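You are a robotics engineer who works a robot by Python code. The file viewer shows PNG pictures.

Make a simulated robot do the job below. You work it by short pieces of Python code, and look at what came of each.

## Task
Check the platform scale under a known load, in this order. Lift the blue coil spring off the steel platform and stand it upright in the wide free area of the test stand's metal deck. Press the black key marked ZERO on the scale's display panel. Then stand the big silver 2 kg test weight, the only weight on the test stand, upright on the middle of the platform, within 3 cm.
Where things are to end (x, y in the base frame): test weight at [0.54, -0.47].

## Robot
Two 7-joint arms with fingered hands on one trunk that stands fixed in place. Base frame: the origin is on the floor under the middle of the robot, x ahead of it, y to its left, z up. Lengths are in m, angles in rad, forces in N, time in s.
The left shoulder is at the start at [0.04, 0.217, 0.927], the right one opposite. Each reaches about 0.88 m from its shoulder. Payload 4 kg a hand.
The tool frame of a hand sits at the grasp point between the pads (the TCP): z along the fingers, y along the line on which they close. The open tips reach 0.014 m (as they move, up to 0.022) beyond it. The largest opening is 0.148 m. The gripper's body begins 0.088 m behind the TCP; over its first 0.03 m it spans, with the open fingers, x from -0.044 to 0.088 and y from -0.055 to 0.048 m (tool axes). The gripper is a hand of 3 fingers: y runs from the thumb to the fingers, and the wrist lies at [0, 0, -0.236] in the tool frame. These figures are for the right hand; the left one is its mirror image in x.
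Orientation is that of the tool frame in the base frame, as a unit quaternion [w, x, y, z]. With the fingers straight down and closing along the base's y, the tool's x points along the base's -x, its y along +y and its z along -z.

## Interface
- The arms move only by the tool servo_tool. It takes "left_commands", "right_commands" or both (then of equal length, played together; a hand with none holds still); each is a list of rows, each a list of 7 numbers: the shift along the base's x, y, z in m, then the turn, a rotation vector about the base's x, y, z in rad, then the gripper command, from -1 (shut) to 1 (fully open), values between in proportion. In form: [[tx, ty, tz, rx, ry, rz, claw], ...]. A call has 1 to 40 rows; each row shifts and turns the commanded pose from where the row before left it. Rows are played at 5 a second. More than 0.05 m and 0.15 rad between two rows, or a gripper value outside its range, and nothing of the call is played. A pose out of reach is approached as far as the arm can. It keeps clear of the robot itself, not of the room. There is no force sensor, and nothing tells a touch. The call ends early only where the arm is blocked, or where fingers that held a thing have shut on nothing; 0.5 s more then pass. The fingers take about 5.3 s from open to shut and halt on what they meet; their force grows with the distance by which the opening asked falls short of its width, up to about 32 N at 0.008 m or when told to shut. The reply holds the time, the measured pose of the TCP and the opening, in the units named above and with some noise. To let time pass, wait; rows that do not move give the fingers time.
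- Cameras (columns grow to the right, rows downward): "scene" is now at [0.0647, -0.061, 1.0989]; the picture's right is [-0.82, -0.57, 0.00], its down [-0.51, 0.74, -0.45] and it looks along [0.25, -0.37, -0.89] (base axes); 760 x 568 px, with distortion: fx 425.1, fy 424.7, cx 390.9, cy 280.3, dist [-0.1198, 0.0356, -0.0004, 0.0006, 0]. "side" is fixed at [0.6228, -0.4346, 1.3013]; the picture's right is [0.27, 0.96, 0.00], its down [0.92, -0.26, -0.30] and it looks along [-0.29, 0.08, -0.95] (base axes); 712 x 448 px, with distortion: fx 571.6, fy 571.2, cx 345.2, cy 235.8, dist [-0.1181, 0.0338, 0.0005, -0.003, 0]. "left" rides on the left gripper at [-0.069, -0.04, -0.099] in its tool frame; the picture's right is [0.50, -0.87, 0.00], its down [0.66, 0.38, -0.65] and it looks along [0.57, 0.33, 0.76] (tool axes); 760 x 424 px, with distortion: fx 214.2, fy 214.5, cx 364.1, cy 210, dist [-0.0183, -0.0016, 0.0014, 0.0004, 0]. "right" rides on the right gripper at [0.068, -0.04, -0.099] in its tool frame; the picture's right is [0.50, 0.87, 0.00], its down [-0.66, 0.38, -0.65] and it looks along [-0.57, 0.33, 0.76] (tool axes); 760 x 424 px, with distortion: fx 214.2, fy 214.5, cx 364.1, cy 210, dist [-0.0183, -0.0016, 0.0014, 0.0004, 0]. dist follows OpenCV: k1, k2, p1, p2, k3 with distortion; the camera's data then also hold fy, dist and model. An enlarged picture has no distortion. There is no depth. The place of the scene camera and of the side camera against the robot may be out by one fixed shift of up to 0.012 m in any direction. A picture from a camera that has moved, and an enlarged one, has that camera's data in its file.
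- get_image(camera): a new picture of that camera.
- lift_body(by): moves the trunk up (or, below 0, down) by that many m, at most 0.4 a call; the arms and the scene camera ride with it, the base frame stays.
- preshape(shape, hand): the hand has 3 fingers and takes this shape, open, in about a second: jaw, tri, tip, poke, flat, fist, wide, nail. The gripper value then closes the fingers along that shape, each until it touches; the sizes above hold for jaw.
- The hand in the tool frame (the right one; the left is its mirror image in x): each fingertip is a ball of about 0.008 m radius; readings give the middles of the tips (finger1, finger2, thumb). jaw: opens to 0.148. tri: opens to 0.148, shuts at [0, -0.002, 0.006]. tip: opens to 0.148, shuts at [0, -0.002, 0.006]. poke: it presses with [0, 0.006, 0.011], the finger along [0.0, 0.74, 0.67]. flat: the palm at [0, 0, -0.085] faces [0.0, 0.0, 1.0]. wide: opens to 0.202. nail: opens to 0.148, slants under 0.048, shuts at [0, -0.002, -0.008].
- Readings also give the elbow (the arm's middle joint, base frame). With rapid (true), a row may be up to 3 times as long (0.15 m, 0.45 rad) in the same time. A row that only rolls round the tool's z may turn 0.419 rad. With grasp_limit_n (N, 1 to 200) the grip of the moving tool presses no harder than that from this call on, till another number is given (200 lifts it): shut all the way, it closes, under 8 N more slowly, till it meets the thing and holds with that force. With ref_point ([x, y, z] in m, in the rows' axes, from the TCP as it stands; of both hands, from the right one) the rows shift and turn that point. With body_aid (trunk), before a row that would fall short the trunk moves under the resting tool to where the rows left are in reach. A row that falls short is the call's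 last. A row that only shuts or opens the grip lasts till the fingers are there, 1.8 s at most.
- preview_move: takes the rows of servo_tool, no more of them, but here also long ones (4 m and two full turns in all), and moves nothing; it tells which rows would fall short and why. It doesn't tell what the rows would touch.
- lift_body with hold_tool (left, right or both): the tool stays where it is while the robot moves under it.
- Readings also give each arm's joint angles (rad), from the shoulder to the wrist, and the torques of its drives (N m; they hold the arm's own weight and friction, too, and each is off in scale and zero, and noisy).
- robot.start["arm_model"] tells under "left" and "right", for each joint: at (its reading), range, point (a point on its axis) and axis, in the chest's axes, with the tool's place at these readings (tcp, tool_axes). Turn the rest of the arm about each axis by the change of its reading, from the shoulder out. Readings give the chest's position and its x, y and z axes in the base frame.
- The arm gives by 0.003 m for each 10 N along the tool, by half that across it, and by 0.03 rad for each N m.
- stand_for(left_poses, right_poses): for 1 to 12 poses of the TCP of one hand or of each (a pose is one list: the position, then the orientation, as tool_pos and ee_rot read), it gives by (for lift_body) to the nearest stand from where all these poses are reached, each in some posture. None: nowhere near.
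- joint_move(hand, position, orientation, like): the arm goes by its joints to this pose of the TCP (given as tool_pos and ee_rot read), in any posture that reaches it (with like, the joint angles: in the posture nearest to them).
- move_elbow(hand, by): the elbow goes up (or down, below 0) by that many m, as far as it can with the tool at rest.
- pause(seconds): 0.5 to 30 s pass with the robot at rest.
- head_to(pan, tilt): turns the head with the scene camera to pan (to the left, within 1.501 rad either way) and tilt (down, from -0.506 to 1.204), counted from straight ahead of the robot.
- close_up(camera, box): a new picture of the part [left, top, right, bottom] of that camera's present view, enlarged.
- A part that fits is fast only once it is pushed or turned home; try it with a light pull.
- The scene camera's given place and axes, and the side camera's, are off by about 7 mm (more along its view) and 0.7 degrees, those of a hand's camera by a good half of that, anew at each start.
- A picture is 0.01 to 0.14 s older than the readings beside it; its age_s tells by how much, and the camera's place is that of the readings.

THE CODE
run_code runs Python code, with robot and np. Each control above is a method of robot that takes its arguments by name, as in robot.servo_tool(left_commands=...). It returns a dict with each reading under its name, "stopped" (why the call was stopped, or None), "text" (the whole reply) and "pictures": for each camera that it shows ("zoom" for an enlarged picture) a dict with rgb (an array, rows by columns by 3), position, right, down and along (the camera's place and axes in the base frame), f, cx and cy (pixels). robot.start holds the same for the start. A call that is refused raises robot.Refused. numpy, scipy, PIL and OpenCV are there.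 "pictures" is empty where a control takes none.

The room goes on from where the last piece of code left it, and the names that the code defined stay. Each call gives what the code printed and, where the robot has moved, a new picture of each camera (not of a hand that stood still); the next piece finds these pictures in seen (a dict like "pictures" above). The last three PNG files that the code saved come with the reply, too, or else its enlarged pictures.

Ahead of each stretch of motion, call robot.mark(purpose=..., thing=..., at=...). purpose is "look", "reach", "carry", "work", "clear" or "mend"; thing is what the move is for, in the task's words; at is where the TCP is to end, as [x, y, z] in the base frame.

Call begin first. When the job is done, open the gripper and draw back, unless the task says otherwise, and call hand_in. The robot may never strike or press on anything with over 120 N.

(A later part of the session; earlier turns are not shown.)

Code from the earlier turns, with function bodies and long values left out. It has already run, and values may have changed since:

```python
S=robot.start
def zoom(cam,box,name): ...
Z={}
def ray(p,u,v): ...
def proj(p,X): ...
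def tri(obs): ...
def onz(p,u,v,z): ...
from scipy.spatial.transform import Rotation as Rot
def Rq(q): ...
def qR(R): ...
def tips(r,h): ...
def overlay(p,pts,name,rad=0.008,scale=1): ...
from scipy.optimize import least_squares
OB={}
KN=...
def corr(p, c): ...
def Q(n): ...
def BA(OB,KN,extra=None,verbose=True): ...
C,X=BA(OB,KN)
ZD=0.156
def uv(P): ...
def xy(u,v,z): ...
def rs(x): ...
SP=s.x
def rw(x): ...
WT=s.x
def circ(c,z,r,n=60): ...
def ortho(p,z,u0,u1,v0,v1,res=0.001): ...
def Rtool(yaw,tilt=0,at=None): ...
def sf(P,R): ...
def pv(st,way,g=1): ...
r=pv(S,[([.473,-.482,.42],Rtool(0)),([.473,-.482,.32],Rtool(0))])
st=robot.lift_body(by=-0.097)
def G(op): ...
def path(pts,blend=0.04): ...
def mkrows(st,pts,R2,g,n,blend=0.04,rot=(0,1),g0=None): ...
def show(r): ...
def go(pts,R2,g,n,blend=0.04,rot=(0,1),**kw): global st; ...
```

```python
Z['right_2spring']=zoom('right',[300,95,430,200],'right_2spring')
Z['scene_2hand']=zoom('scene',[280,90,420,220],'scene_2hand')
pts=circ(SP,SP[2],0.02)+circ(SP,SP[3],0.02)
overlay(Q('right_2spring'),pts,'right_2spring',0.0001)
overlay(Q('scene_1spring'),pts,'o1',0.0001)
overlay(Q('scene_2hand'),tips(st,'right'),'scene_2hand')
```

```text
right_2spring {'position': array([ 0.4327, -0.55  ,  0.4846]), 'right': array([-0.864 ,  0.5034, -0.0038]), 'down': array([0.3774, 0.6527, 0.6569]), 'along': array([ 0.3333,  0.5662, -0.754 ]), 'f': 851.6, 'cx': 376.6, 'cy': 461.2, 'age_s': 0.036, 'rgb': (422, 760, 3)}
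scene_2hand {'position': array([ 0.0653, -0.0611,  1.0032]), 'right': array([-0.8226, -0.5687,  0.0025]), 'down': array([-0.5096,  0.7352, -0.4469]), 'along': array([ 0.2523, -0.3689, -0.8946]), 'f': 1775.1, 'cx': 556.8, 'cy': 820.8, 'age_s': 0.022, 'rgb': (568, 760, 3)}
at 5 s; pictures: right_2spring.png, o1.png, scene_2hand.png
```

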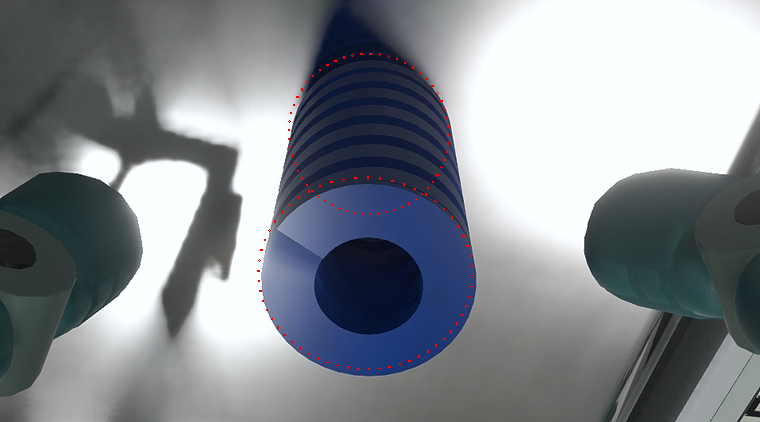

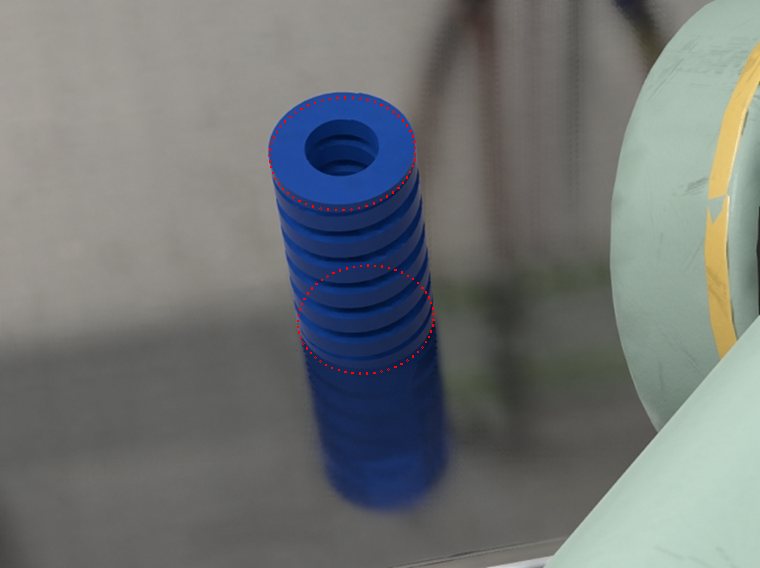

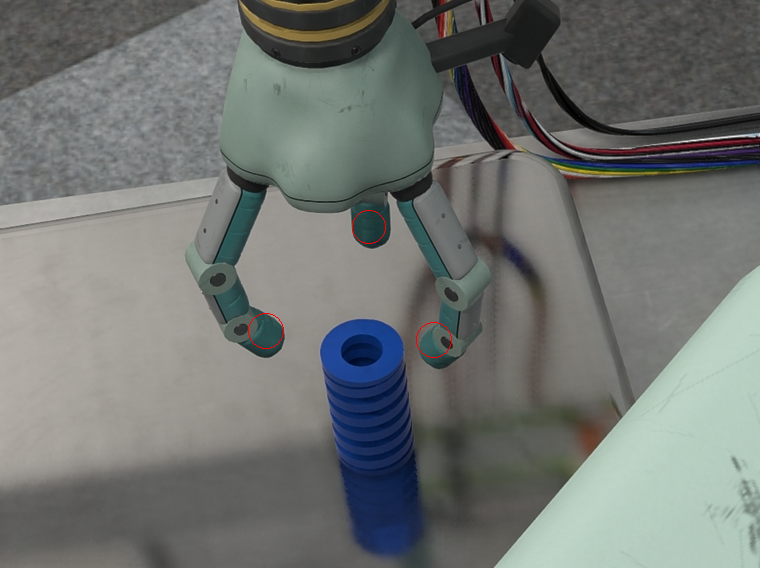

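```python
robot.mark(purpose='reach',thing='blue coil spring',at=[0.4735,-0.4815,0.328])
go([[0.4735,-0.4815,0.328]],Rtool(30),G(0.06),5)
st=robot.servo_tool(right_commands=[[0,0,0,0,0,0,-1]],grasp_limit_n=18);show(st)
GR=st
Z['right_3spring']=zoom('right',[290,100,440,250],'right_3spring')
Z['scene_3hand']=zoom('scene',[280,100,420,230],'scene_3hand')
```

```text
t 6.8 stopped None pos [0.4722, -0.4806, 0.3287] z-axis [-0.003   0.0033 -1.    ] gap 0.0583
 tips [[0.0319, 0.0188, 0.0054], [-0.0312, 0.0189, 0.0067], [0.0004, -0.0387, 0.0061]] 
 q [0.651, 0.901, -0.843, 1.176, 1.574, -1.571, -1.503] 
 tau [12.82, 10.51, 5.93, 2.07, -0.05, 0.12, 0.03] elbow [0.205, -0.4898, 0.6481] chest [0.0043, -0.0012, 0.8311]
t 8.2 stopped None pos [0.4723, -0.481, 0.3288] z-axis [-0.0025  0.0014 -1.    ] gap 0.0328
 tips [[0.021, 0.0126, 0.0067], [-0.0222, 0.0134, 0.0064], [0.0004, -0.024, 0.0062]] 
 q [0.651, 0.902, -0.843, 1.176, 1.573, -1.569, -1.503] 
 tau [13.57, 9.99, 5.73, 2.25, 0.12, 0.11, 0.05] elbow [0.2043, -0.4905, 0.6508] chest [0.0043, -0.0012, 0.8311]
right_3spring {'position': array([ 0.4338, -0.549 ,  0.428 ]), 'right': array([-0.8683,  0.4961,  0.003 ]), 'down': array([0.3768, 0.6555, 0.6545]), 'along': array([ 0.3227,  0.5695, -0.7561]), 'f': 597.6, 'cx': 377.5, 'cy': 309.6, 'age_s': 0.024, 'rgb': (422, 760, 3)}
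scene_3hand {'position': array([ 0.0654, -0.0611,  1.0031]), 'right': array([-0.8226, -0.5686,  0.0025]), 'down': array([-0.5096,  0.7352, -0.4468]), 'along': array([ 0.2522, -0.3689, -0.8946]), 'f': 1784.7, 'cx': 557.4, 'cy': 780.2, 'age_s': 0.043, 'rgb': (568, 760, 3)}
at 8 s; pictures: scene, right, side, right_3spring.png, scene_3hand.png
```

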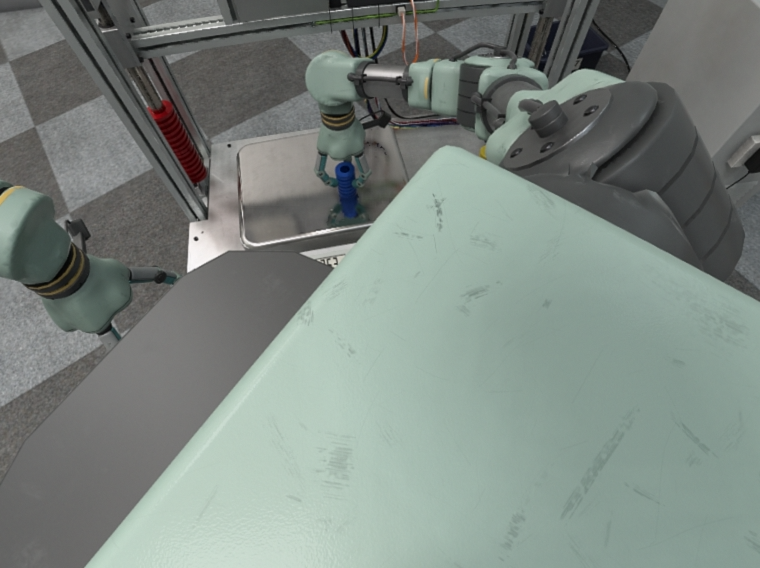

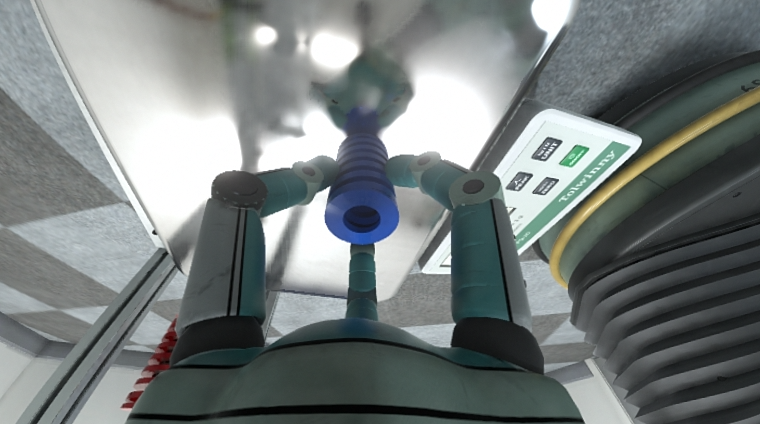

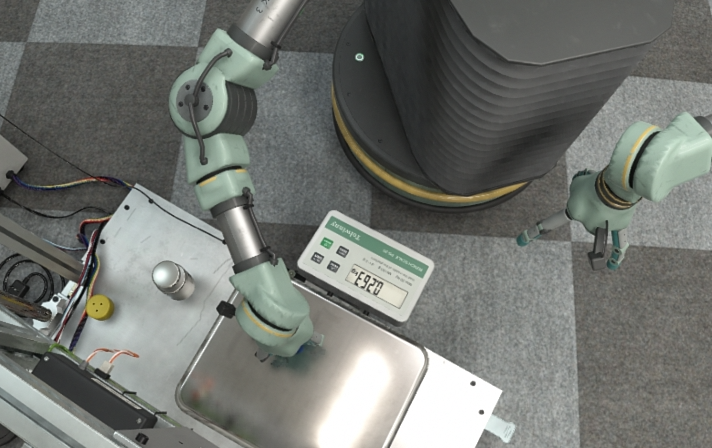

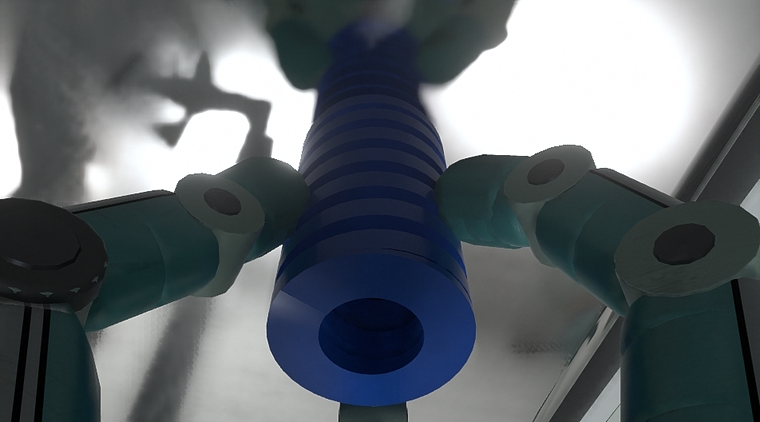

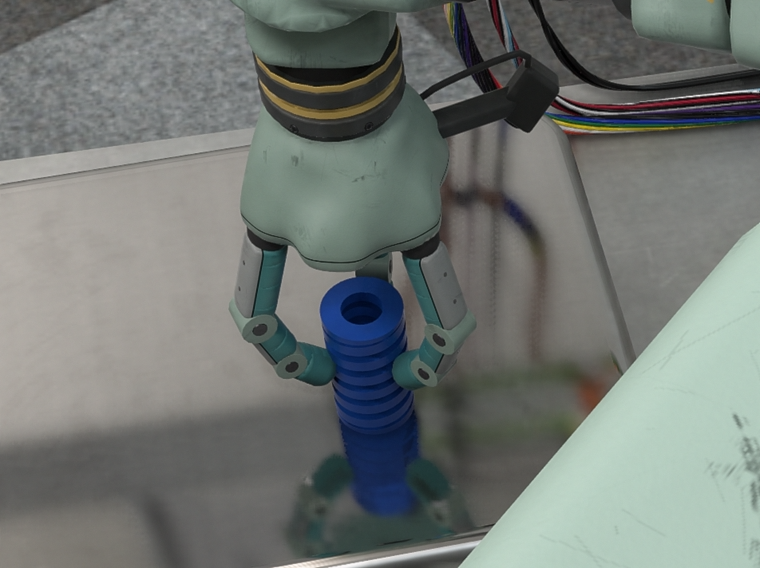

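```python
PS=xy(-0.368,0.634,0.211);print(PS)
RS=Rtool(35,1,PS)
robot.mark(purpose='carry',thing='blue coil spring',at=[float(a) for a in PS])
go([[0.4723,-0.481,0.375],[PS[0],PS[1],0.36],[PS[0],PS[1],0.228]],RS,-1,21,blend=0.05,rot=(0.1,0.8))
Z['right_4spring']=zoom('right',[290,100,440,250],'right_4spring')
Z['side_4']=zoom('side',[60,170,260,320],'side_4')
```

```text
[ 0.1881 -0.7085  0.211 ]
t 12.9 stopped None pos [0.1873, -0.7081, 0.2273] z-axis [ 0.0055 -0.0109 -0.9999] gap 0.0328
 tips [[0.0207, 0.0121, 0.0055], [-0.0222, 0.0134, 0.0064], [0.0, -0.0228, 0.006]] 
 q [0.054, 1.14, -0.822, 0.691, 2.115, -0.871, -2.761] 
 tau [4.33, 19.46, 3.33, -1.97, -0.08, 0.18, 0.07] elbow [0.0728, -0.5394, 0.6609] chest [0.0037, -0.0023, 0.8306]
right_4spring {'position': array([ 0.1541, -0.7783,  0.3279]), 'right': array([-0.9037,  0.4279, -0.0104]), 'down': array([0.3193, 0.6904, 0.6491]), 'along': array([ 0.2849,  0.5834, -0.7606]), 'f': 597.6, 'cx': 377.5, 'cy': 309.6, 'age_s': 0.048, 'rgb': (422, 760, 3)}
side_4 {'position': array([ 0.6228, -0.4346,  1.3013]), 'right': array([0.2715, 0.9624, 0.    ]), 'down': array([ 0.9173, -0.2588, -0.3025]), 'along': array([-0.2912,  0.0821, -0.9531]), 'f': 1663.7, 'cx': 906.1, 'cy': 197.0, 'age_s': 0.113, 'rgb': (449, 712, 3)}
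at 13 s; pictures: scene, right, side, right_4spring.png, side_4.png
```

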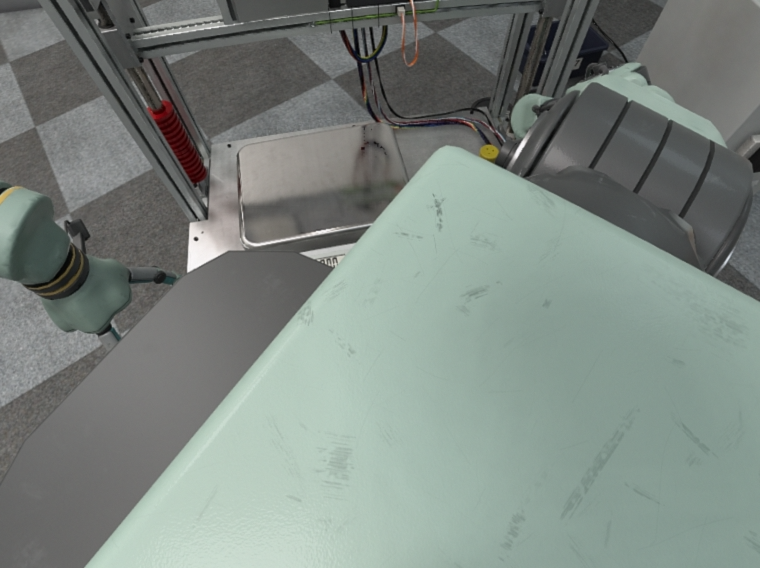

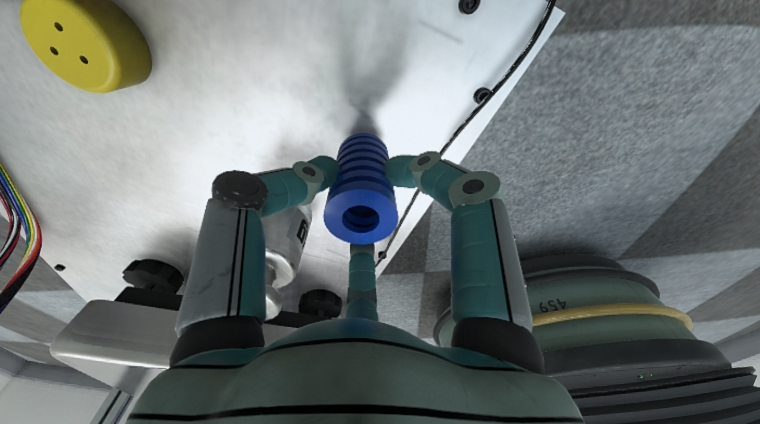

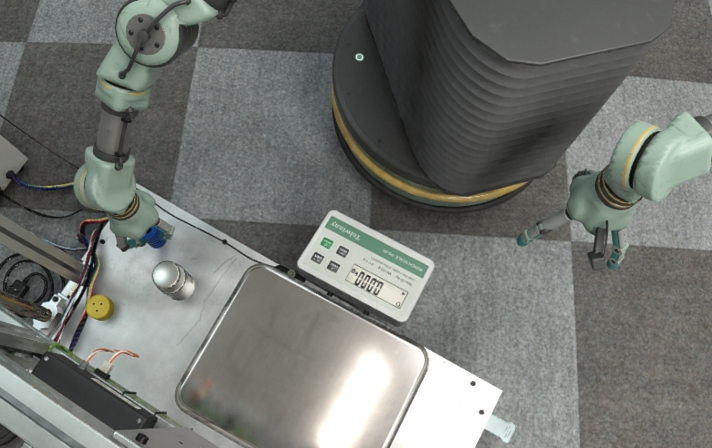

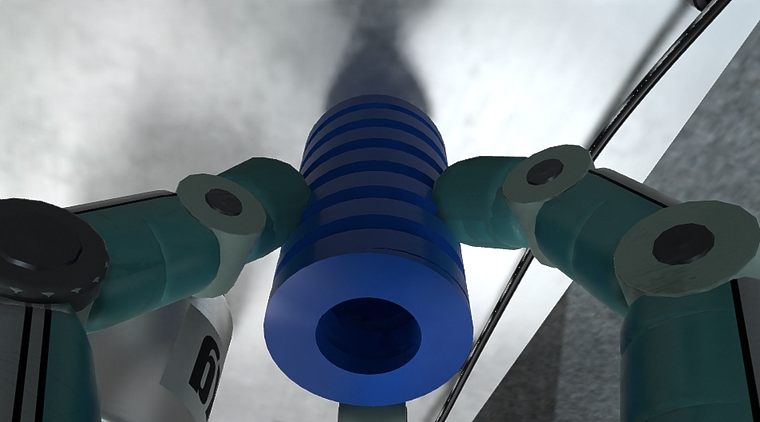

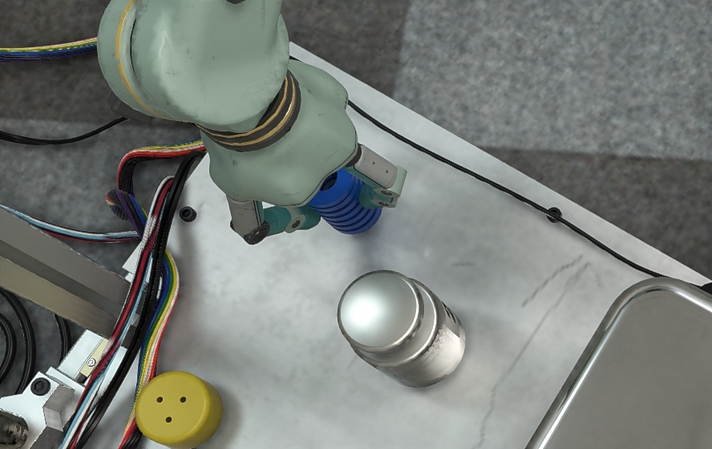

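```python
Z['right_4c']=zoom('right',[440,0,600,120],'right_4c')
overlay(Q('right_4c'),[X['deckcR'],X['b4']],'right_4c',0.001)
print(proj(Q('right_4c'),X['deckcR']),proj(Q('right_4c'),X['b4']))
Z['right_4w']=zoom('right',[200,180,420,330],'right_4w')
pts=circ(WT,ZD,WT[2])+circ(WT,WT[3],WT[4])+circ(WT,WT[5],WT[2])+[X['b5']]
overlay(Q('right_4w'),pts,'right_4w',0.0001)
Z['side_4p']=zoom('side',[290,200,440,330],'side_4p')
```

```text
right_4c {'position': array([ 0.1541, -0.7783,  0.3279]), 'right': array([-0.9037,  0.4279, -0.0104]), 'down': array([0.3193, 0.6904, 0.6491]), 'along': array([ 0.2849,  0.5834, -0.7606]), 'f': 681.6, 'cx': -138.9, 'cy': 709.6, 'age_s': 0.048, 'rgb': (422, 760, 3)}
[535.2976  35.3774] [216.0082  14.1202]
right_4w {'position': array([ 0.1541, -0.7783,  0.3279]), 'right': array([-0.9037,  0.4279, -0.0104]), 'down': array([0.3193, 0.6904, 0.6491]), 'along': array([ 0.2849,  0.5834, -0.7606]), 'f': 592.9, 'cx': 533.4, 'cy': 84.6, 'age_s': 0.048, 'rgb': (422, 760, 3)}
side_4p {'position': array([ 0.6228, -0.4346,  1.3013]), 'right': array([0.2715, 0.9624, 0.    ]), 'down': array([ 0.9173, -0.2588, -0.3025]), 'along': array([-0.2912,  0.0821, -0.9531]), 'f': 1959.8, 'cx': 286.8, 'cy': 123.4, 'age_s': 0.113, 'rgb': (449, 712, 3)}
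at 13 s; pictures: right_4c.png, right_4w.png, side_4p.png
```

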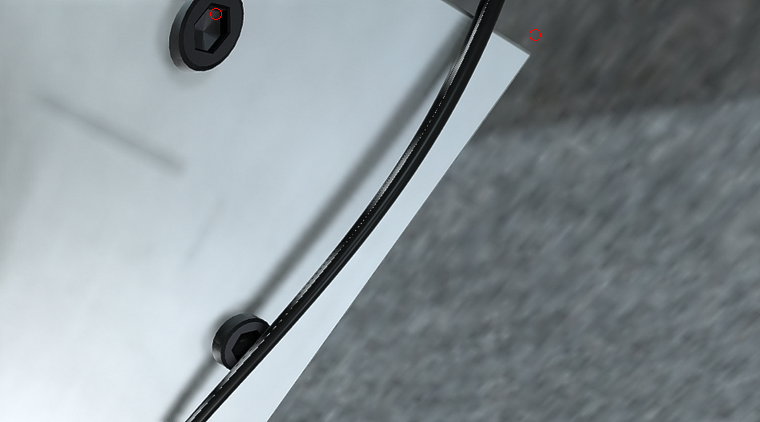

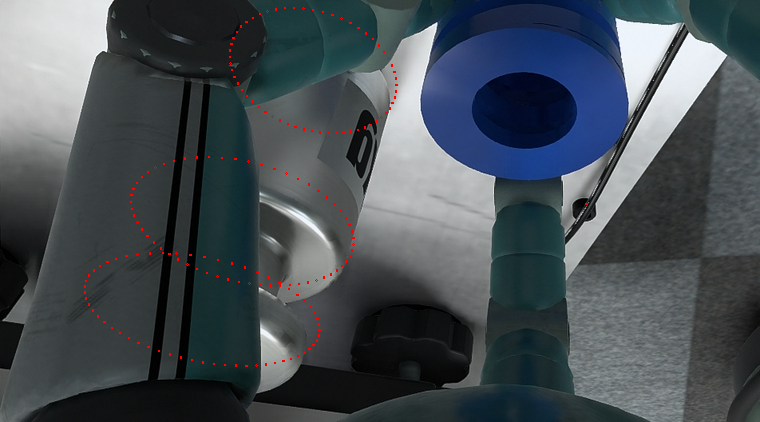

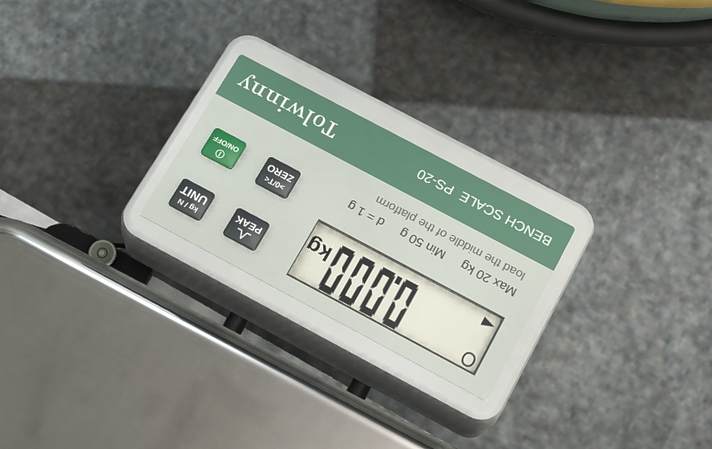

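```python
OB['deckcR'].append(('right_4c',529.5,55.5))
OB['b4'].append(('right_4c',212,29))
OB['b5'].append(('right_4w',586,213))
OB['b6']=[('right_4c',248,347),('side_deckR',326,61.5),('left_deck',423,313)]
OB['sprtop']+= [('right_2spring',369,288),('scene_1spring',341.5,148)]
C,X=BA(OB,KN,extra=lambda X:[(X['b6'][2]-X['b4'][2])/0.0007])
ZD=X['deckcR'][2]
s=least_squares(rw,[.28,-.69,.031,.28,.027,.24]);print('weight',s.x,s.fun);WT=s.x
pts=circ(WT,ZD,WT[2])+circ(WT,WT[3],WT[4])+circ(WT,WT[5],WT[2])+[X['b5']]
overlay(Q('right_4w'),pts,'right_4w',0.0001)
# spring in the hand
top=[('right_4spring',264,325),('right_4spring',473,325),('right_4spring',370,252),('right_4spring',368,404.5)]
bot=[('right_4spring',375,94.5),('side_4',350,234)]
s=least_squares(lambda x:rs(np.r_[x,0.02]),[.187,-.708,.243,.173]);print('spring',s.x,s.fun)
```

```text
cost 11.860690586789591
side [ 0.0029 -0.0005  0.0008 -0.0002  0.0057 -0.012 ]
scene [-0.0058  0.0086 -0.008   0.0065  0.0001  0.0039]
right [ 0.0018  0.0014 -0.0014 -0.0043 -0.0004  0.0028]
left [ 0.0006  0.0016  0.0017 -0.0002  0.0039 -0.0067]
ZERO [ 0.3335 -0.3487  0.2517] [0.2, 0.1, 0.2]
ON [ 0.3092 -0.3735  0.2515] [0.3, 0.1, 0.4]
UNIT [ 0.3345 -0.3981  0.2569] [0.2, 0.2, 0.2]
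PEAK [ 0.3587 -0.3734  0.2564] [0.1, 0.1, 0.2]
lcd1 [ 0.3631 -0.3329  0.2529] [0.1, 0.1, 0.1]
band1 [ 0.2546 -0.3502  0.2446] [0.2, 0.2, 0.2]
band2 [ 0.4027 -0.1958  0.2447] [0.1, 0.1, 0.2]
deckcL [ 0.6653 -0.1118  0.1601] [0.1, 0.1]
b1 [ 0.6352 -0.1645  0.1655] [0.1, 0.1]
b2 [ 0.6918 -0.1655  0.1653] [0.2, 0.4, 0.2]
b3 [ 0.7545 -0.2285  0.1654] [0.1, 0.1]
notch [ 0.806  -0.2528  0.16  ] [0.3, 0.3]
deckcR [ 0.0415 -0.7346  0.1601] [0.1, 0.6, 0.5]
b4 [ 0.0945 -0.7627  0.1655] [0.3, 0.2, 0.5]
b5 [ 0.2258 -0.5727  0.166 ] [0.3, 0.3, 0.1, 0.4]
level [ 0.3387 -0.4537  0.2082] [0.1, 0.1]
sprtop [ 0.4733 -0.4807  0.3468] [0.2, 0.5, 0.0, 0.4]
boxs1 [ 0.4716 -0.7578  0.615 ] [0.1, 0.1]
boxs2 [ 0.5706 -0.6589  0.615 ] [0.1, 0.1]
lab1 [ 0.5062 -0.7119  0.6039] [0.0, 0.0]
b6 [ 0.0942 -0.709   0.1658] [0.4, 0.4, 0.1]
[0.3, 1.8, 1.7, 0.5, 1.2]
weight [ 0.2922 -0.6815  0.0309  0.2556  0.0282  0.2291] [-0.      0.0004  0.0005 -0.0006  0.0017  0.0005 -0.0004  0.0001 -0.0008
 -0.001  -0.0007  0.0003  0.0002  0.0013  0.0005 -0.0021 -0.0004 -0.001
  0.0008  0.0005]
spring [ 0.1881 -0.7079  0.2472  0.179 ] [-0.0001 -0.0004 -0.0004 -0.0002  0.0002 -0.0003]
at 13 s; pictures: right_4w.png
```

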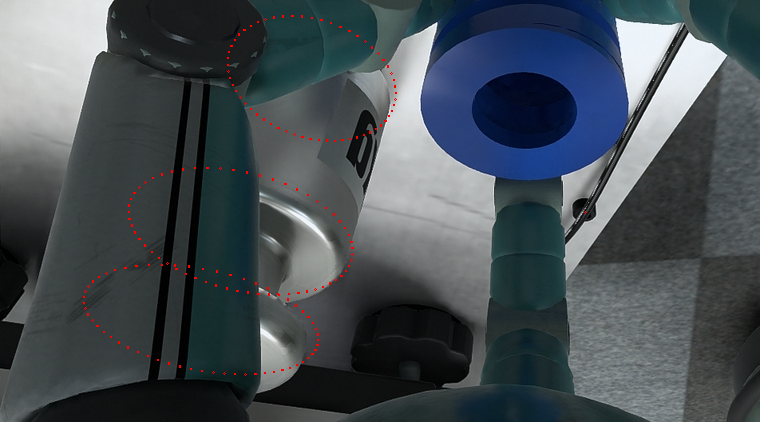

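```python
go([[PS[0],PS[1],0.2095]],RS,-1,4)
Z['right_5spring']=zoom('right',[290,100,440,250],'right_5spring')
Z['side_5']=zoom('side',[120,205,200,265],'side_5')
```

```text
t 14.2 stopped None pos [0.1894, -0.7093, 0.2118] z-axis [ 0.0099 -0.0178 -0.9998] gap 0.033
 tips [[0.0207, 0.0121, 0.0055], [-0.0222, 0.0134, 0.0064], [0.0, -0.0228, 0.006]] 
 q [0.11, 1.059, -0.798, 0.541, 2.112, -0.904, -2.859] 
 tau [4.24, 16.89, 2.71, -1.93, -0.08, 0.37, 0.04] elbow [0.0814, -0.5252, 0.6394] chest [0.002, -0.0, 0.8321]
right_5spring {'position': array([ 0.1563, -0.7795,  0.3126]), 'right': array([-0.909 ,  0.4167, -0.0164]), 'down': array([0.3085, 0.6986, 0.6456]), 'along': array([ 0.2804,  0.5817, -0.7635]), 'f': 597.6, 'cx': 377.5, 'cy': 309.6, 'age_s': 0.05, 'rgb': (422, 760, 3)}
side_5 {'position': array([ 0.6228, -0.4346,  1.3013]), 'right': array([0.2715, 0.9624, 0.    ]), 'down': array([ 0.9173, -0.2588, -0.3025]), 'along': array([-0.2912,  0.0821, -0.9531]), 'f': 4210.3, 'cx': 1735.2, 'cy': 230.8, 'age_s': 0.082, 'rgb': (449, 712, 3)}
at 14 s; pictures: scene, right, side, right_5spring.png, side_5.png
```

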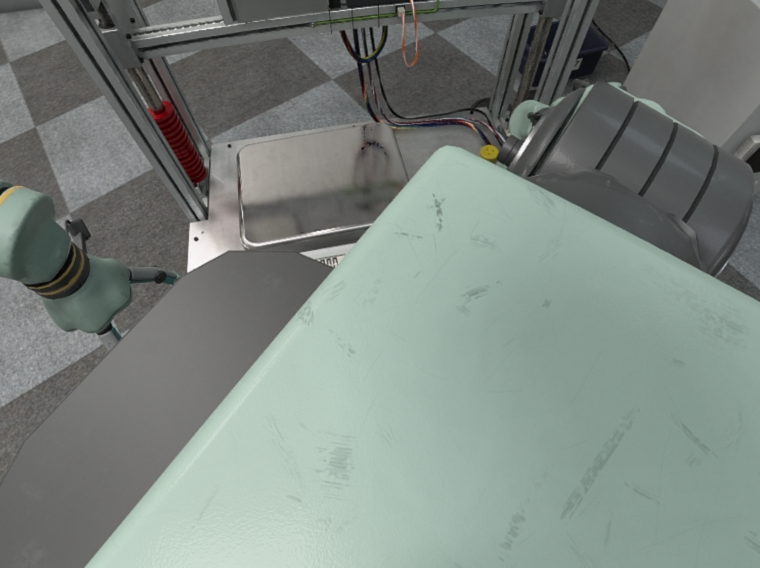

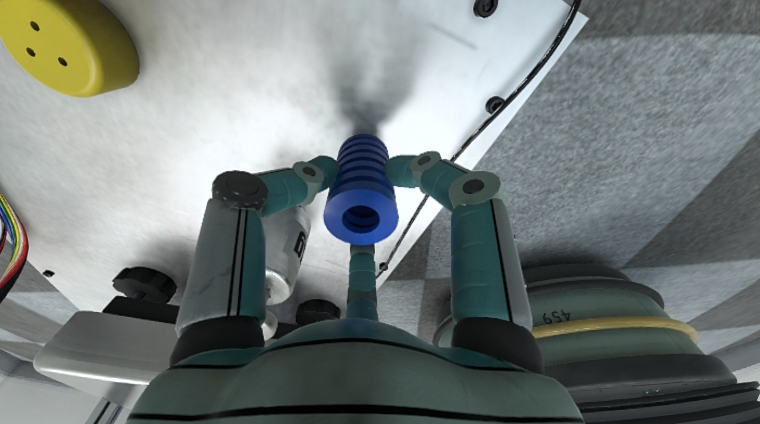

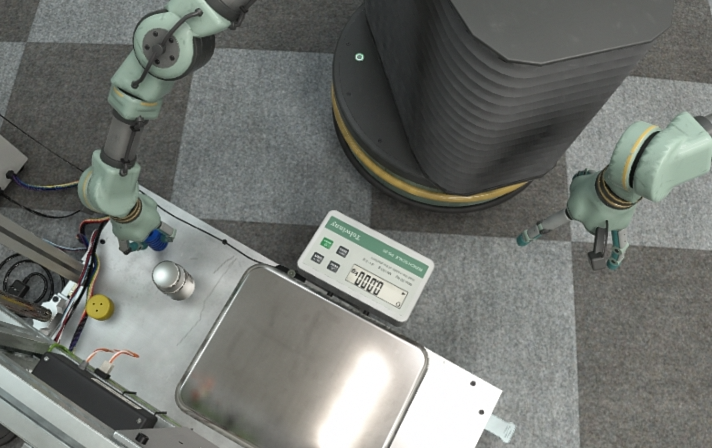

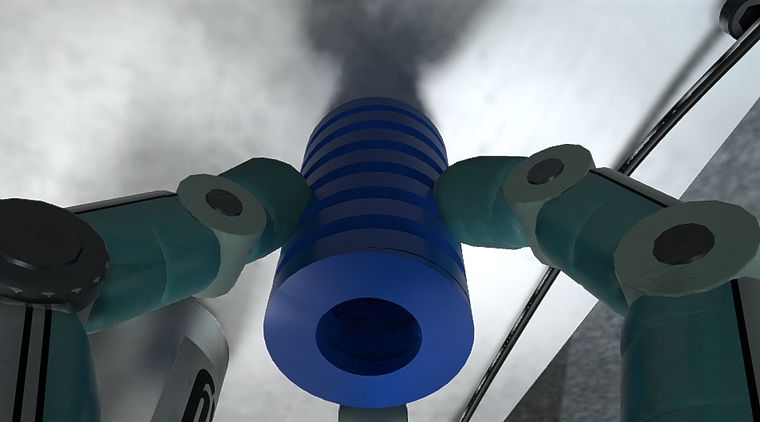

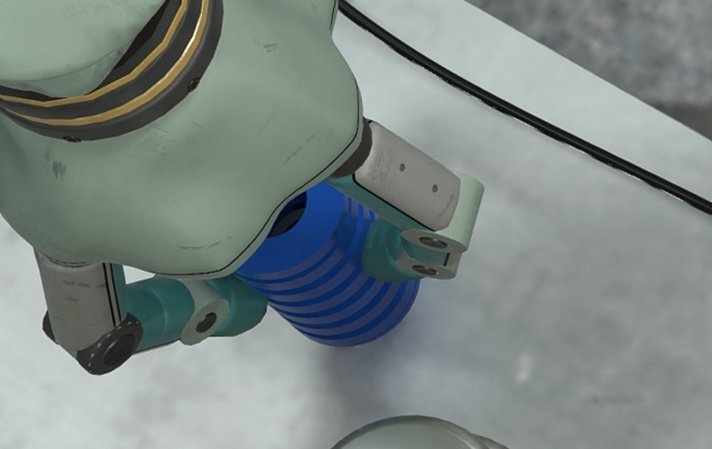

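```python
robot.mark(purpose='clear',thing='blue coil spring',at=[float(PS[0]),float(PS[1]),0.30])
st=robot.servo_tool(right_commands=[[0,0,0,0,0,0,G(0.064)]]);show(st)
if st['right_finger_gap']>0.055:
    go([[PS[0],PS[1],0.285]],Rtool(35),G(0.064),5)
    Z['side_6']=zoom('side',[120,205,200,265],'side_6')
    Z['right_6']=zoom('right',[220,100,440,280],'right_6')
```

```text
t 15.4 stopped None pos [0.1904, -0.7079, 0.2096] z-axis [ 0.0099 -0.0178 -0.9998] gap 0.0636
 tips [[0.0345, 0.0198, 0.0059], [-0.034, 0.0198, 0.0063], [0.0002, -0.0401, 0.0058]] 
 q [0.115, 1.051, -0.798, 0.531, 2.108, -0.902, -2.864] 
 tau [3.3, 18.52, 2.54, -1.44, 0.05, 0.08, 0.08] elbow [0.0849, -0.5238, 0.6344] chest [0.0015, -0.0013, 0.8314]
t 16.9 stopped None pos [0.1885, -0.7097, 0.2842] z-axis [-0.0051 -0.0037 -1.    ] gap 0.0636
 tips [[0.0344, 0.02, 0.0064], [-0.0353, 0.0205, 0.0058], [0.0002, -0.0401, 0.0058]] 
 q [-0.07, 1.337, -0.806, 0.972, 2.136, -0.84, -2.618] 
 tau [2.64, 19.93, 3.28, -1.87, -0.06, 0.12, 0.14] elbow [0.0553, -0.5681, 0.7272] chest [0.0014, -0.0014, 0.8314]
side_6 {'position': array([ 0.6228, -0.4346,  1.3013]), 'right': array([0.2715, 0.9624, 0.    ]), 'down': array([ 0.9173, -0.2588, -0.3025]), 'along': array([-0.2912,  0.0821, -0.9531]), 'f': 4210.3, 'cx': 1735.2, 'cy': 230.8, 'age_s': 0.12, 'rgb': (449, 712, 3)}
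right_6 {'position': array([ 0.1537, -0.781 ,  0.384 ]), 'right': array([-0.9061,  0.4229,  0.0034]), 'down': array([0.3237, 0.6883, 0.6493]), 'along': array([ 0.2723,  0.5895, -0.7605]), 'f': 495.0, 'cx': 460.8, 'cy': 258.5, 'age_s': 0.021, 'rgb': (422, 760, 3)}
at 17 s; pictures: scene, right, side, side_6.png, right_6.png
```

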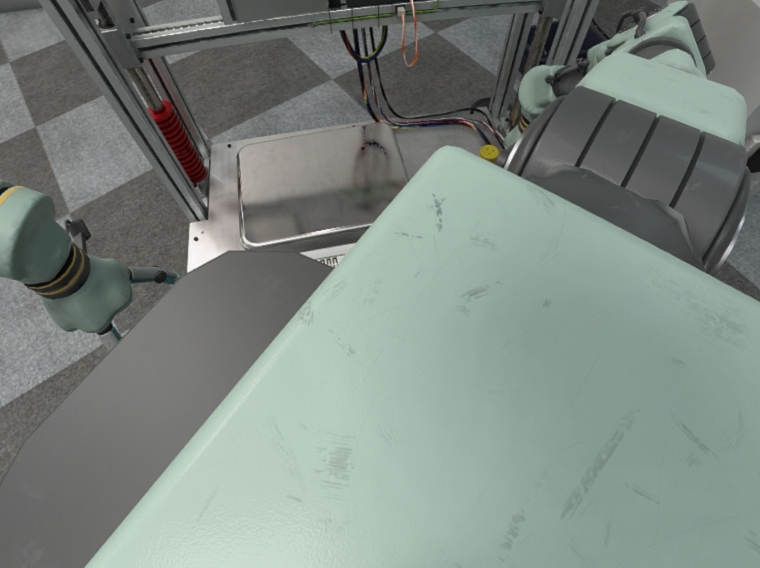

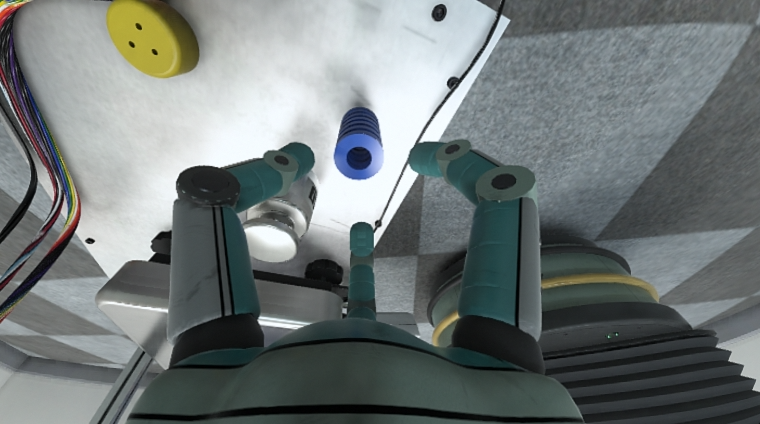

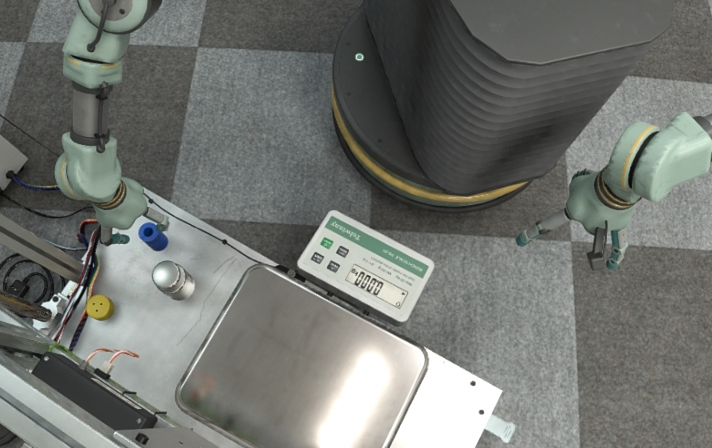

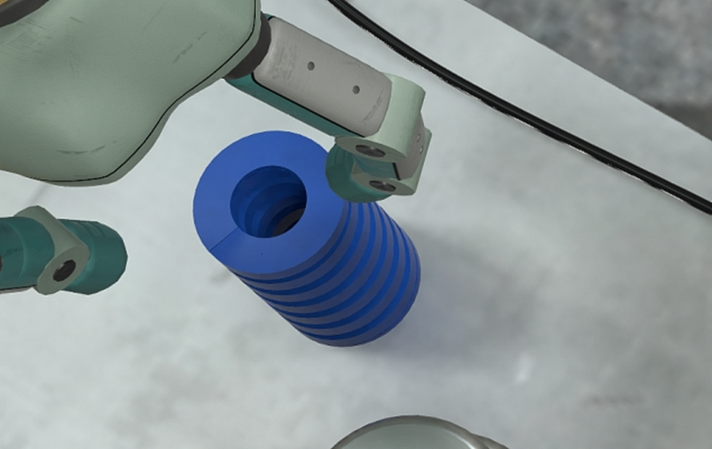

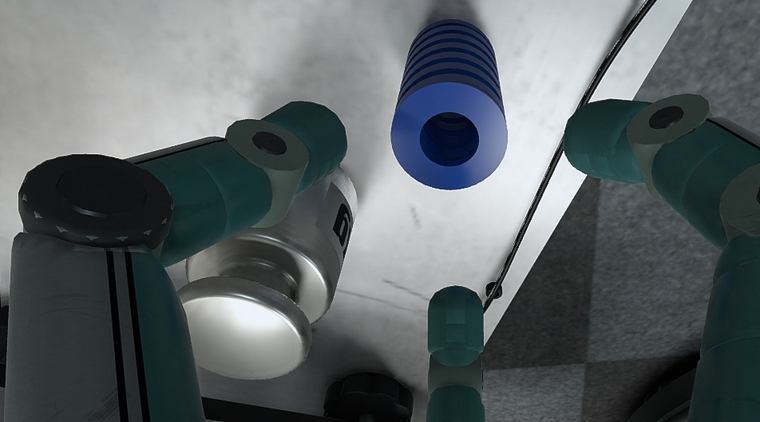

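```python
Z['right_6w']=zoom('right',[225,165,345,270],'right_6w')
KEY=X['ZERO'].copy()
robot.mark(purpose='reach',thing='ZERO key',at=[float(KEY[0]),float(KEY[1]),0.315])
go([[0.21,-0.655,0.335],[KEY[0],KEY[1],0.315]],Rtool(0),G(0.064),13,blend=0.06,rot=(0.1,1))
st=robot.preshape(shape='poke',hand='right');show(st)
Z['right_7']=zoom('right',[280,90,450,230],'right_7')
```

```text
right_6w {'position': array([ 0.1537, -0.781 ,  0.384 ]), 'right': array([-0.9061,  0.4229,  0.0034]), 'down': array([0.3237, 0.6883, 0.6493]), 'along': array([ 0.2723,  0.5895, -0.7605]), 'f': 853.4, 'cx': 698.2, 'cy': 181.2, 'age_s': 0.021, 'rgb': (422, 760, 3)}
t 19.8 stopped None pos [0.332, -0.3471, 0.3162] z-axis [-0.002 -0.004 -1.   ] gap 0.0636
 tips [[0.0344, 0.02, 0.0064], [-0.0353, 0.0205, 0.0058], [0.0002, -0.0401, 0.0058]] 
 q [0.339, 1.026, -0.92, 1.929, 1.351, -1.583, -0.319] 
 tau [8.6, 10.43, 5.36, 2.89, 0.16, 0.02, 0.11] elbow [0.1272, -0.5135, 0.6389] chest [0.0034, -0.0017, 0.8312]
t 21.4 stopped None pos [0.3328, -0.3478, 0.3158] z-axis [-0.002 -0.002 -1.   ] gap 0.0
 tips [[0.0145, 0.0075, -0.0304], [-0.0149, 0.0081, -0.0297], [0.0005, 0.0015, 0.0059]] 
 q [0.339, 1.026, -0.92, 1.925, 1.351, -1.58, -0.323] 
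 tau [8.1, 10.82, 5.62, 3.22, 0.06, 0.03, 0.11] elbow [0.1294, -0.5152, 0.6406] chest [0.0034, -0.0018, 0.8312]
right_7 {'position': array([ 0.265 , -0.3866,  0.415 ]), 'right': array([-0.5028,  0.8644, -0.0002]), 'down': array([0.6556, 0.3814, 0.6517]), 'along': array([ 0.5633,  0.3276, -0.7585]), 'f': 638.6, 'cx': 377.5, 'cy': 361.7, 'age_s': 0.045, 'rgb': (422, 760, 3)}
at 21 s; pictures: scene, right, side, right_6w.png, right_7.png
```

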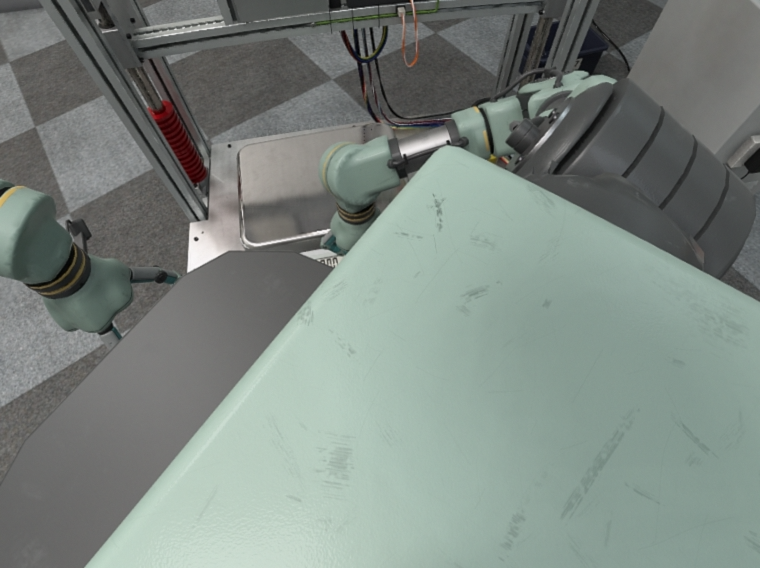

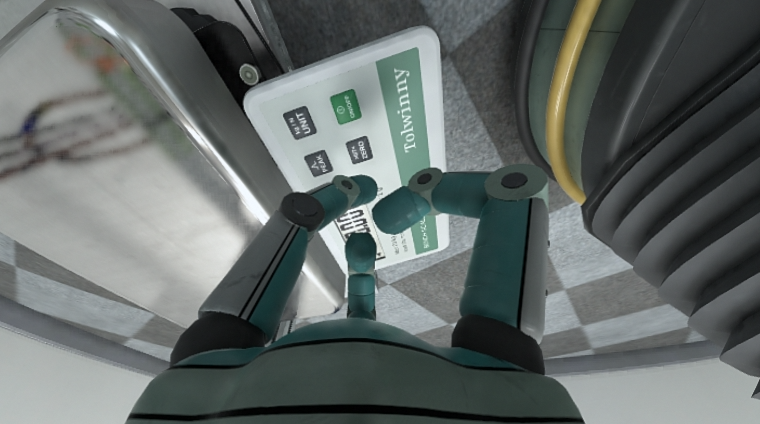

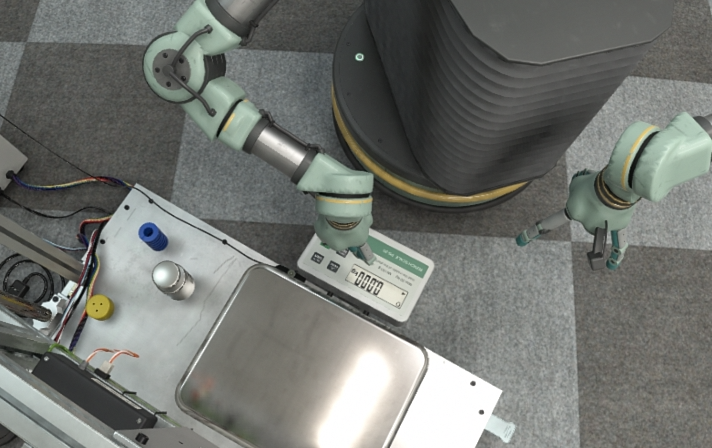

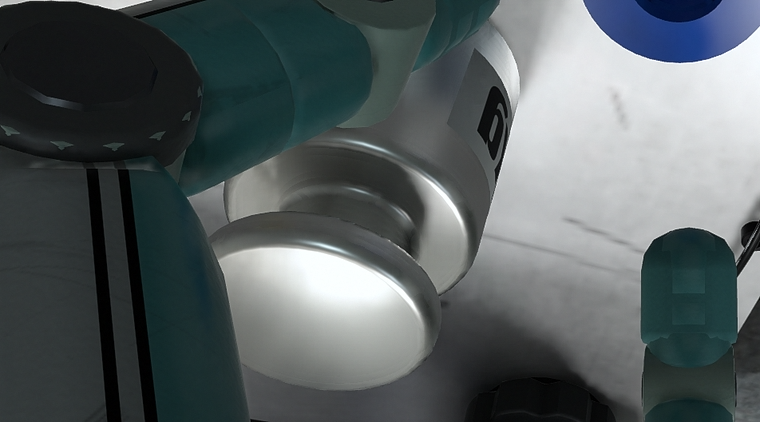

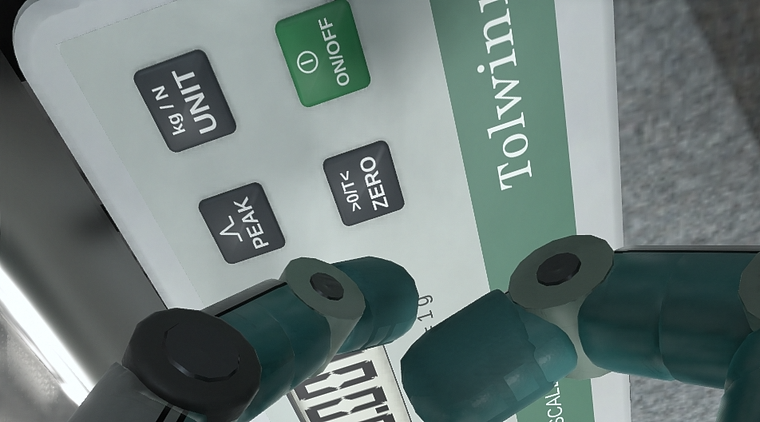

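```python
for k,q in {'ZERO':(363,185),'ON':(323,54),'UNIT':(185,103),'PEAK':(242,225)}.items():
    print(k,proj(Q('right_7'),X[k]),q)
    OB[k].append(('right_7',*q))
C,X=BA(OB,KN,extra=lambda X:[(X['b6'][2]-X['b4'][2])/0.0007])
Z['right_7k']=zoom('right',[325,125,395,175],'right_7k')
```

```text
ZERO [364.7326 183.2282] (363, 185)
ON [324.3279  52.8014] (323, 54)
UNIT [186.4715 101.0408] (185, 103)
PEAK [243.423  222.3958] (242, 225)
cost 12.31777970744413
side [ 0.0028 -0.0013  0.0003 -0.0011  0.0056 -0.0116]
scene [-0.0054  0.0093 -0.0081  0.0072 -0.0003  0.0049]
right [ 0.0019  0.001  -0.0015 -0.0052 -0.0013  0.0023]
left [ 0.0006  0.0015  0.0014  0.      0.0039 -0.0066]
ZERO [ 0.3337 -0.349   0.2517] [0.2, 0.2, 0.2, 0.2]
ON [ 0.3094 -0.3738  0.2514] [0.3, 0.1, 0.4, 0.0]
UNIT [ 0.3347 -0.3984  0.2569] [0.2, 0.1, 0.3, 0.1]
PEAK [ 0.359  -0.3736  0.2565] [0.1, 0.3, 0.2, 0.3]
lcd1 [ 0.3633 -0.3332  0.2528] [0.2, 0.1, 0.1]
band1 [ 0.2547 -0.3505  0.2445] [0.3, 0.2, 0.1]
band2 [ 0.4029 -0.196   0.2445] [0.1, 0.1, 0.2]
deckcL [ 0.6658 -0.1122  0.1602] [0.1, 0.1]
b1 [ 0.6356 -0.1649  0.1656] [0.1, 0.1]
b2 [ 0.6922 -0.1658  0.1655] [0.2, 0.4, 0.2]
b3 [ 0.755  -0.2289  0.1656] [0.1, 0.0]
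notch [ 0.8066 -0.2532  0.1602] [0.3, 0.3]
deckcR [ 0.0417 -0.7349  0.1601] [0.1, 0.6, 0.5]
b4 [ 0.0945 -0.763   0.1656] [0.3, 0.2, 0.4]
b5 [ 0.2258 -0.573   0.166 ] [0.3, 0.3, 0.1, 0.4]
level [ 0.3389 -0.4541  0.2081] [0.1, 0.1]
sprtop [ 0.4733 -0.481   0.3467] [0.2, 0.4, 0.2, 0.4]
boxs1 [ 0.4713 -0.7583  0.615 ] [0.1, 0.1]
boxs2 [ 0.5704 -0.6594  0.6151] [0.1, 0.1]
lab1 [ 0.5059 -0.7124  0.6039] [0.0, 0.0]
b6 [ 0.0943 -0.7093  0.1658] [0.4, 0.4, 0.1]
[0.2, 1.7, 1.7, 0.6, 1.3]
right_7k {'position': array([ 0.265 , -0.3866,  0.415 ]), 'right': array([-0.5028,  0.8644, -0.0002]), 'down': array([0.6556, 0.3814, 0.6517]), 'along': array([ 0.5633,  0.3276, -0.7585]), 'f': 1795.4, 'cx': 414.5, 'cy': 715.2, 'age_s': 0.045, 'rgb': (422, 760, 3)}
at 21 s; pictures: right_7k.png
```

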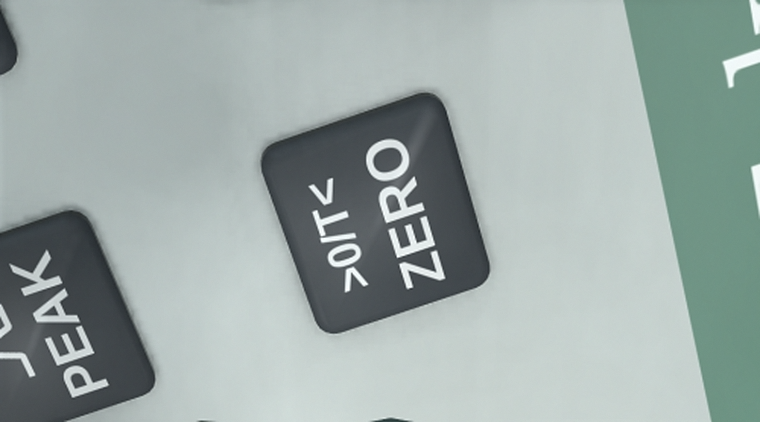

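```python
robot.mark(purpose='work',thing='ZERO key',at=[0.3334,-0.3497,0.261])
go([[0.3334,-0.3497,0.271]],Rtool(0),1,4)
Z['right_8k']=zoom('right',[280,110,440,230],'right_8k')
go([[0.3334,-0.3497,0.261]],Rtool(0),1,4)
Z['right_9k']=zoom('right',[280,110,440,230],'right_9k')
Z['side_9p']=zoom('side',[300,220,420,320],'side_9p')
```

```text
t 22.7 stopped None pos [0.3335, -0.3514, 0.2719] z-axis [ 0.004  0.004 -1.   ] gap 0.0
 tips [[0.0172, 0.0093, -0.0327], [-0.0162, 0.0091, -0.0322], [-0.0001, 0.001, 0.0058]] 
 q [0.291, 0.963, -0.925, 1.791, 1.255, -1.461, -0.429] 
 tau [7.23, 10.53, 5.15, 3.37, 0.0, 0.22, 0.13] elbow [0.1229, -0.5048, 0.6172] chest [0.0033, -0.0017, 0.8312]
right_8k {'position': array([ 0.2639, -0.3892,  0.3696]), 'right': array([-0.5031,  0.8642,  0.0026]), 'down': array([0.6519, 0.3777, 0.6576]), 'along': array([ 0.5673,  0.3325, -0.7534]), 'f': 746.6, 'cx': 394.7, 'cy': 351.6, 'age_s': 0.031, 'rgb': (422, 760, 3)}
t 24.0 stopped None pos [0.3337, -0.3499, 0.2686] z-axis [ 0.002 -0.004 -1.   ] gap 0.0
 tips [[0.0172, 0.0093, -0.0327], [-0.0162, 0.0091, -0.0322], [-0.0007, 0.0033, 0.0047]] 
 q [0.293, 0.953, -0.929, 1.775, 1.248, -1.463, -0.433] 
 tau [4.86, 6.02, 2.11, 2.32, 0.49, 1.12, 0.09] elbow [0.1248, -0.4967, 0.6171] chest [0.0011, -0.0002, 0.831]
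right_9k {'position': array([ 0.2647, -0.3895,  0.3673]), 'right': array([-0.5017,  0.865 , -0.0054]), 'down': array([0.6531, 0.3829, 0.6534]), 'along': array([ 0.5673,  0.3242, -0.7571]), 'f': 746.6, 'cx': 394.7, 'cy': 351.6, 'age_s': 0.033, 'rgb': (422, 760, 3)}
side_9p {'position': array([ 0.6228, -0.4346,  1.3013]), 'right': array([0.2715, 0.9624, 0.    ]), 'down': array([ 0.9173, -0.2588, -0.3025]), 'along': array([-0.2912,  0.0821, -0.9531]), 'f': 2550.7, 'cx': 289.0, 'cy': 70.9, 'age_s': 0.098, 'rgb': (449, 712, 3)}
at 24 s; pictures: scene, right, side, right_8k.png, right_9k.png, side_9p.png
```

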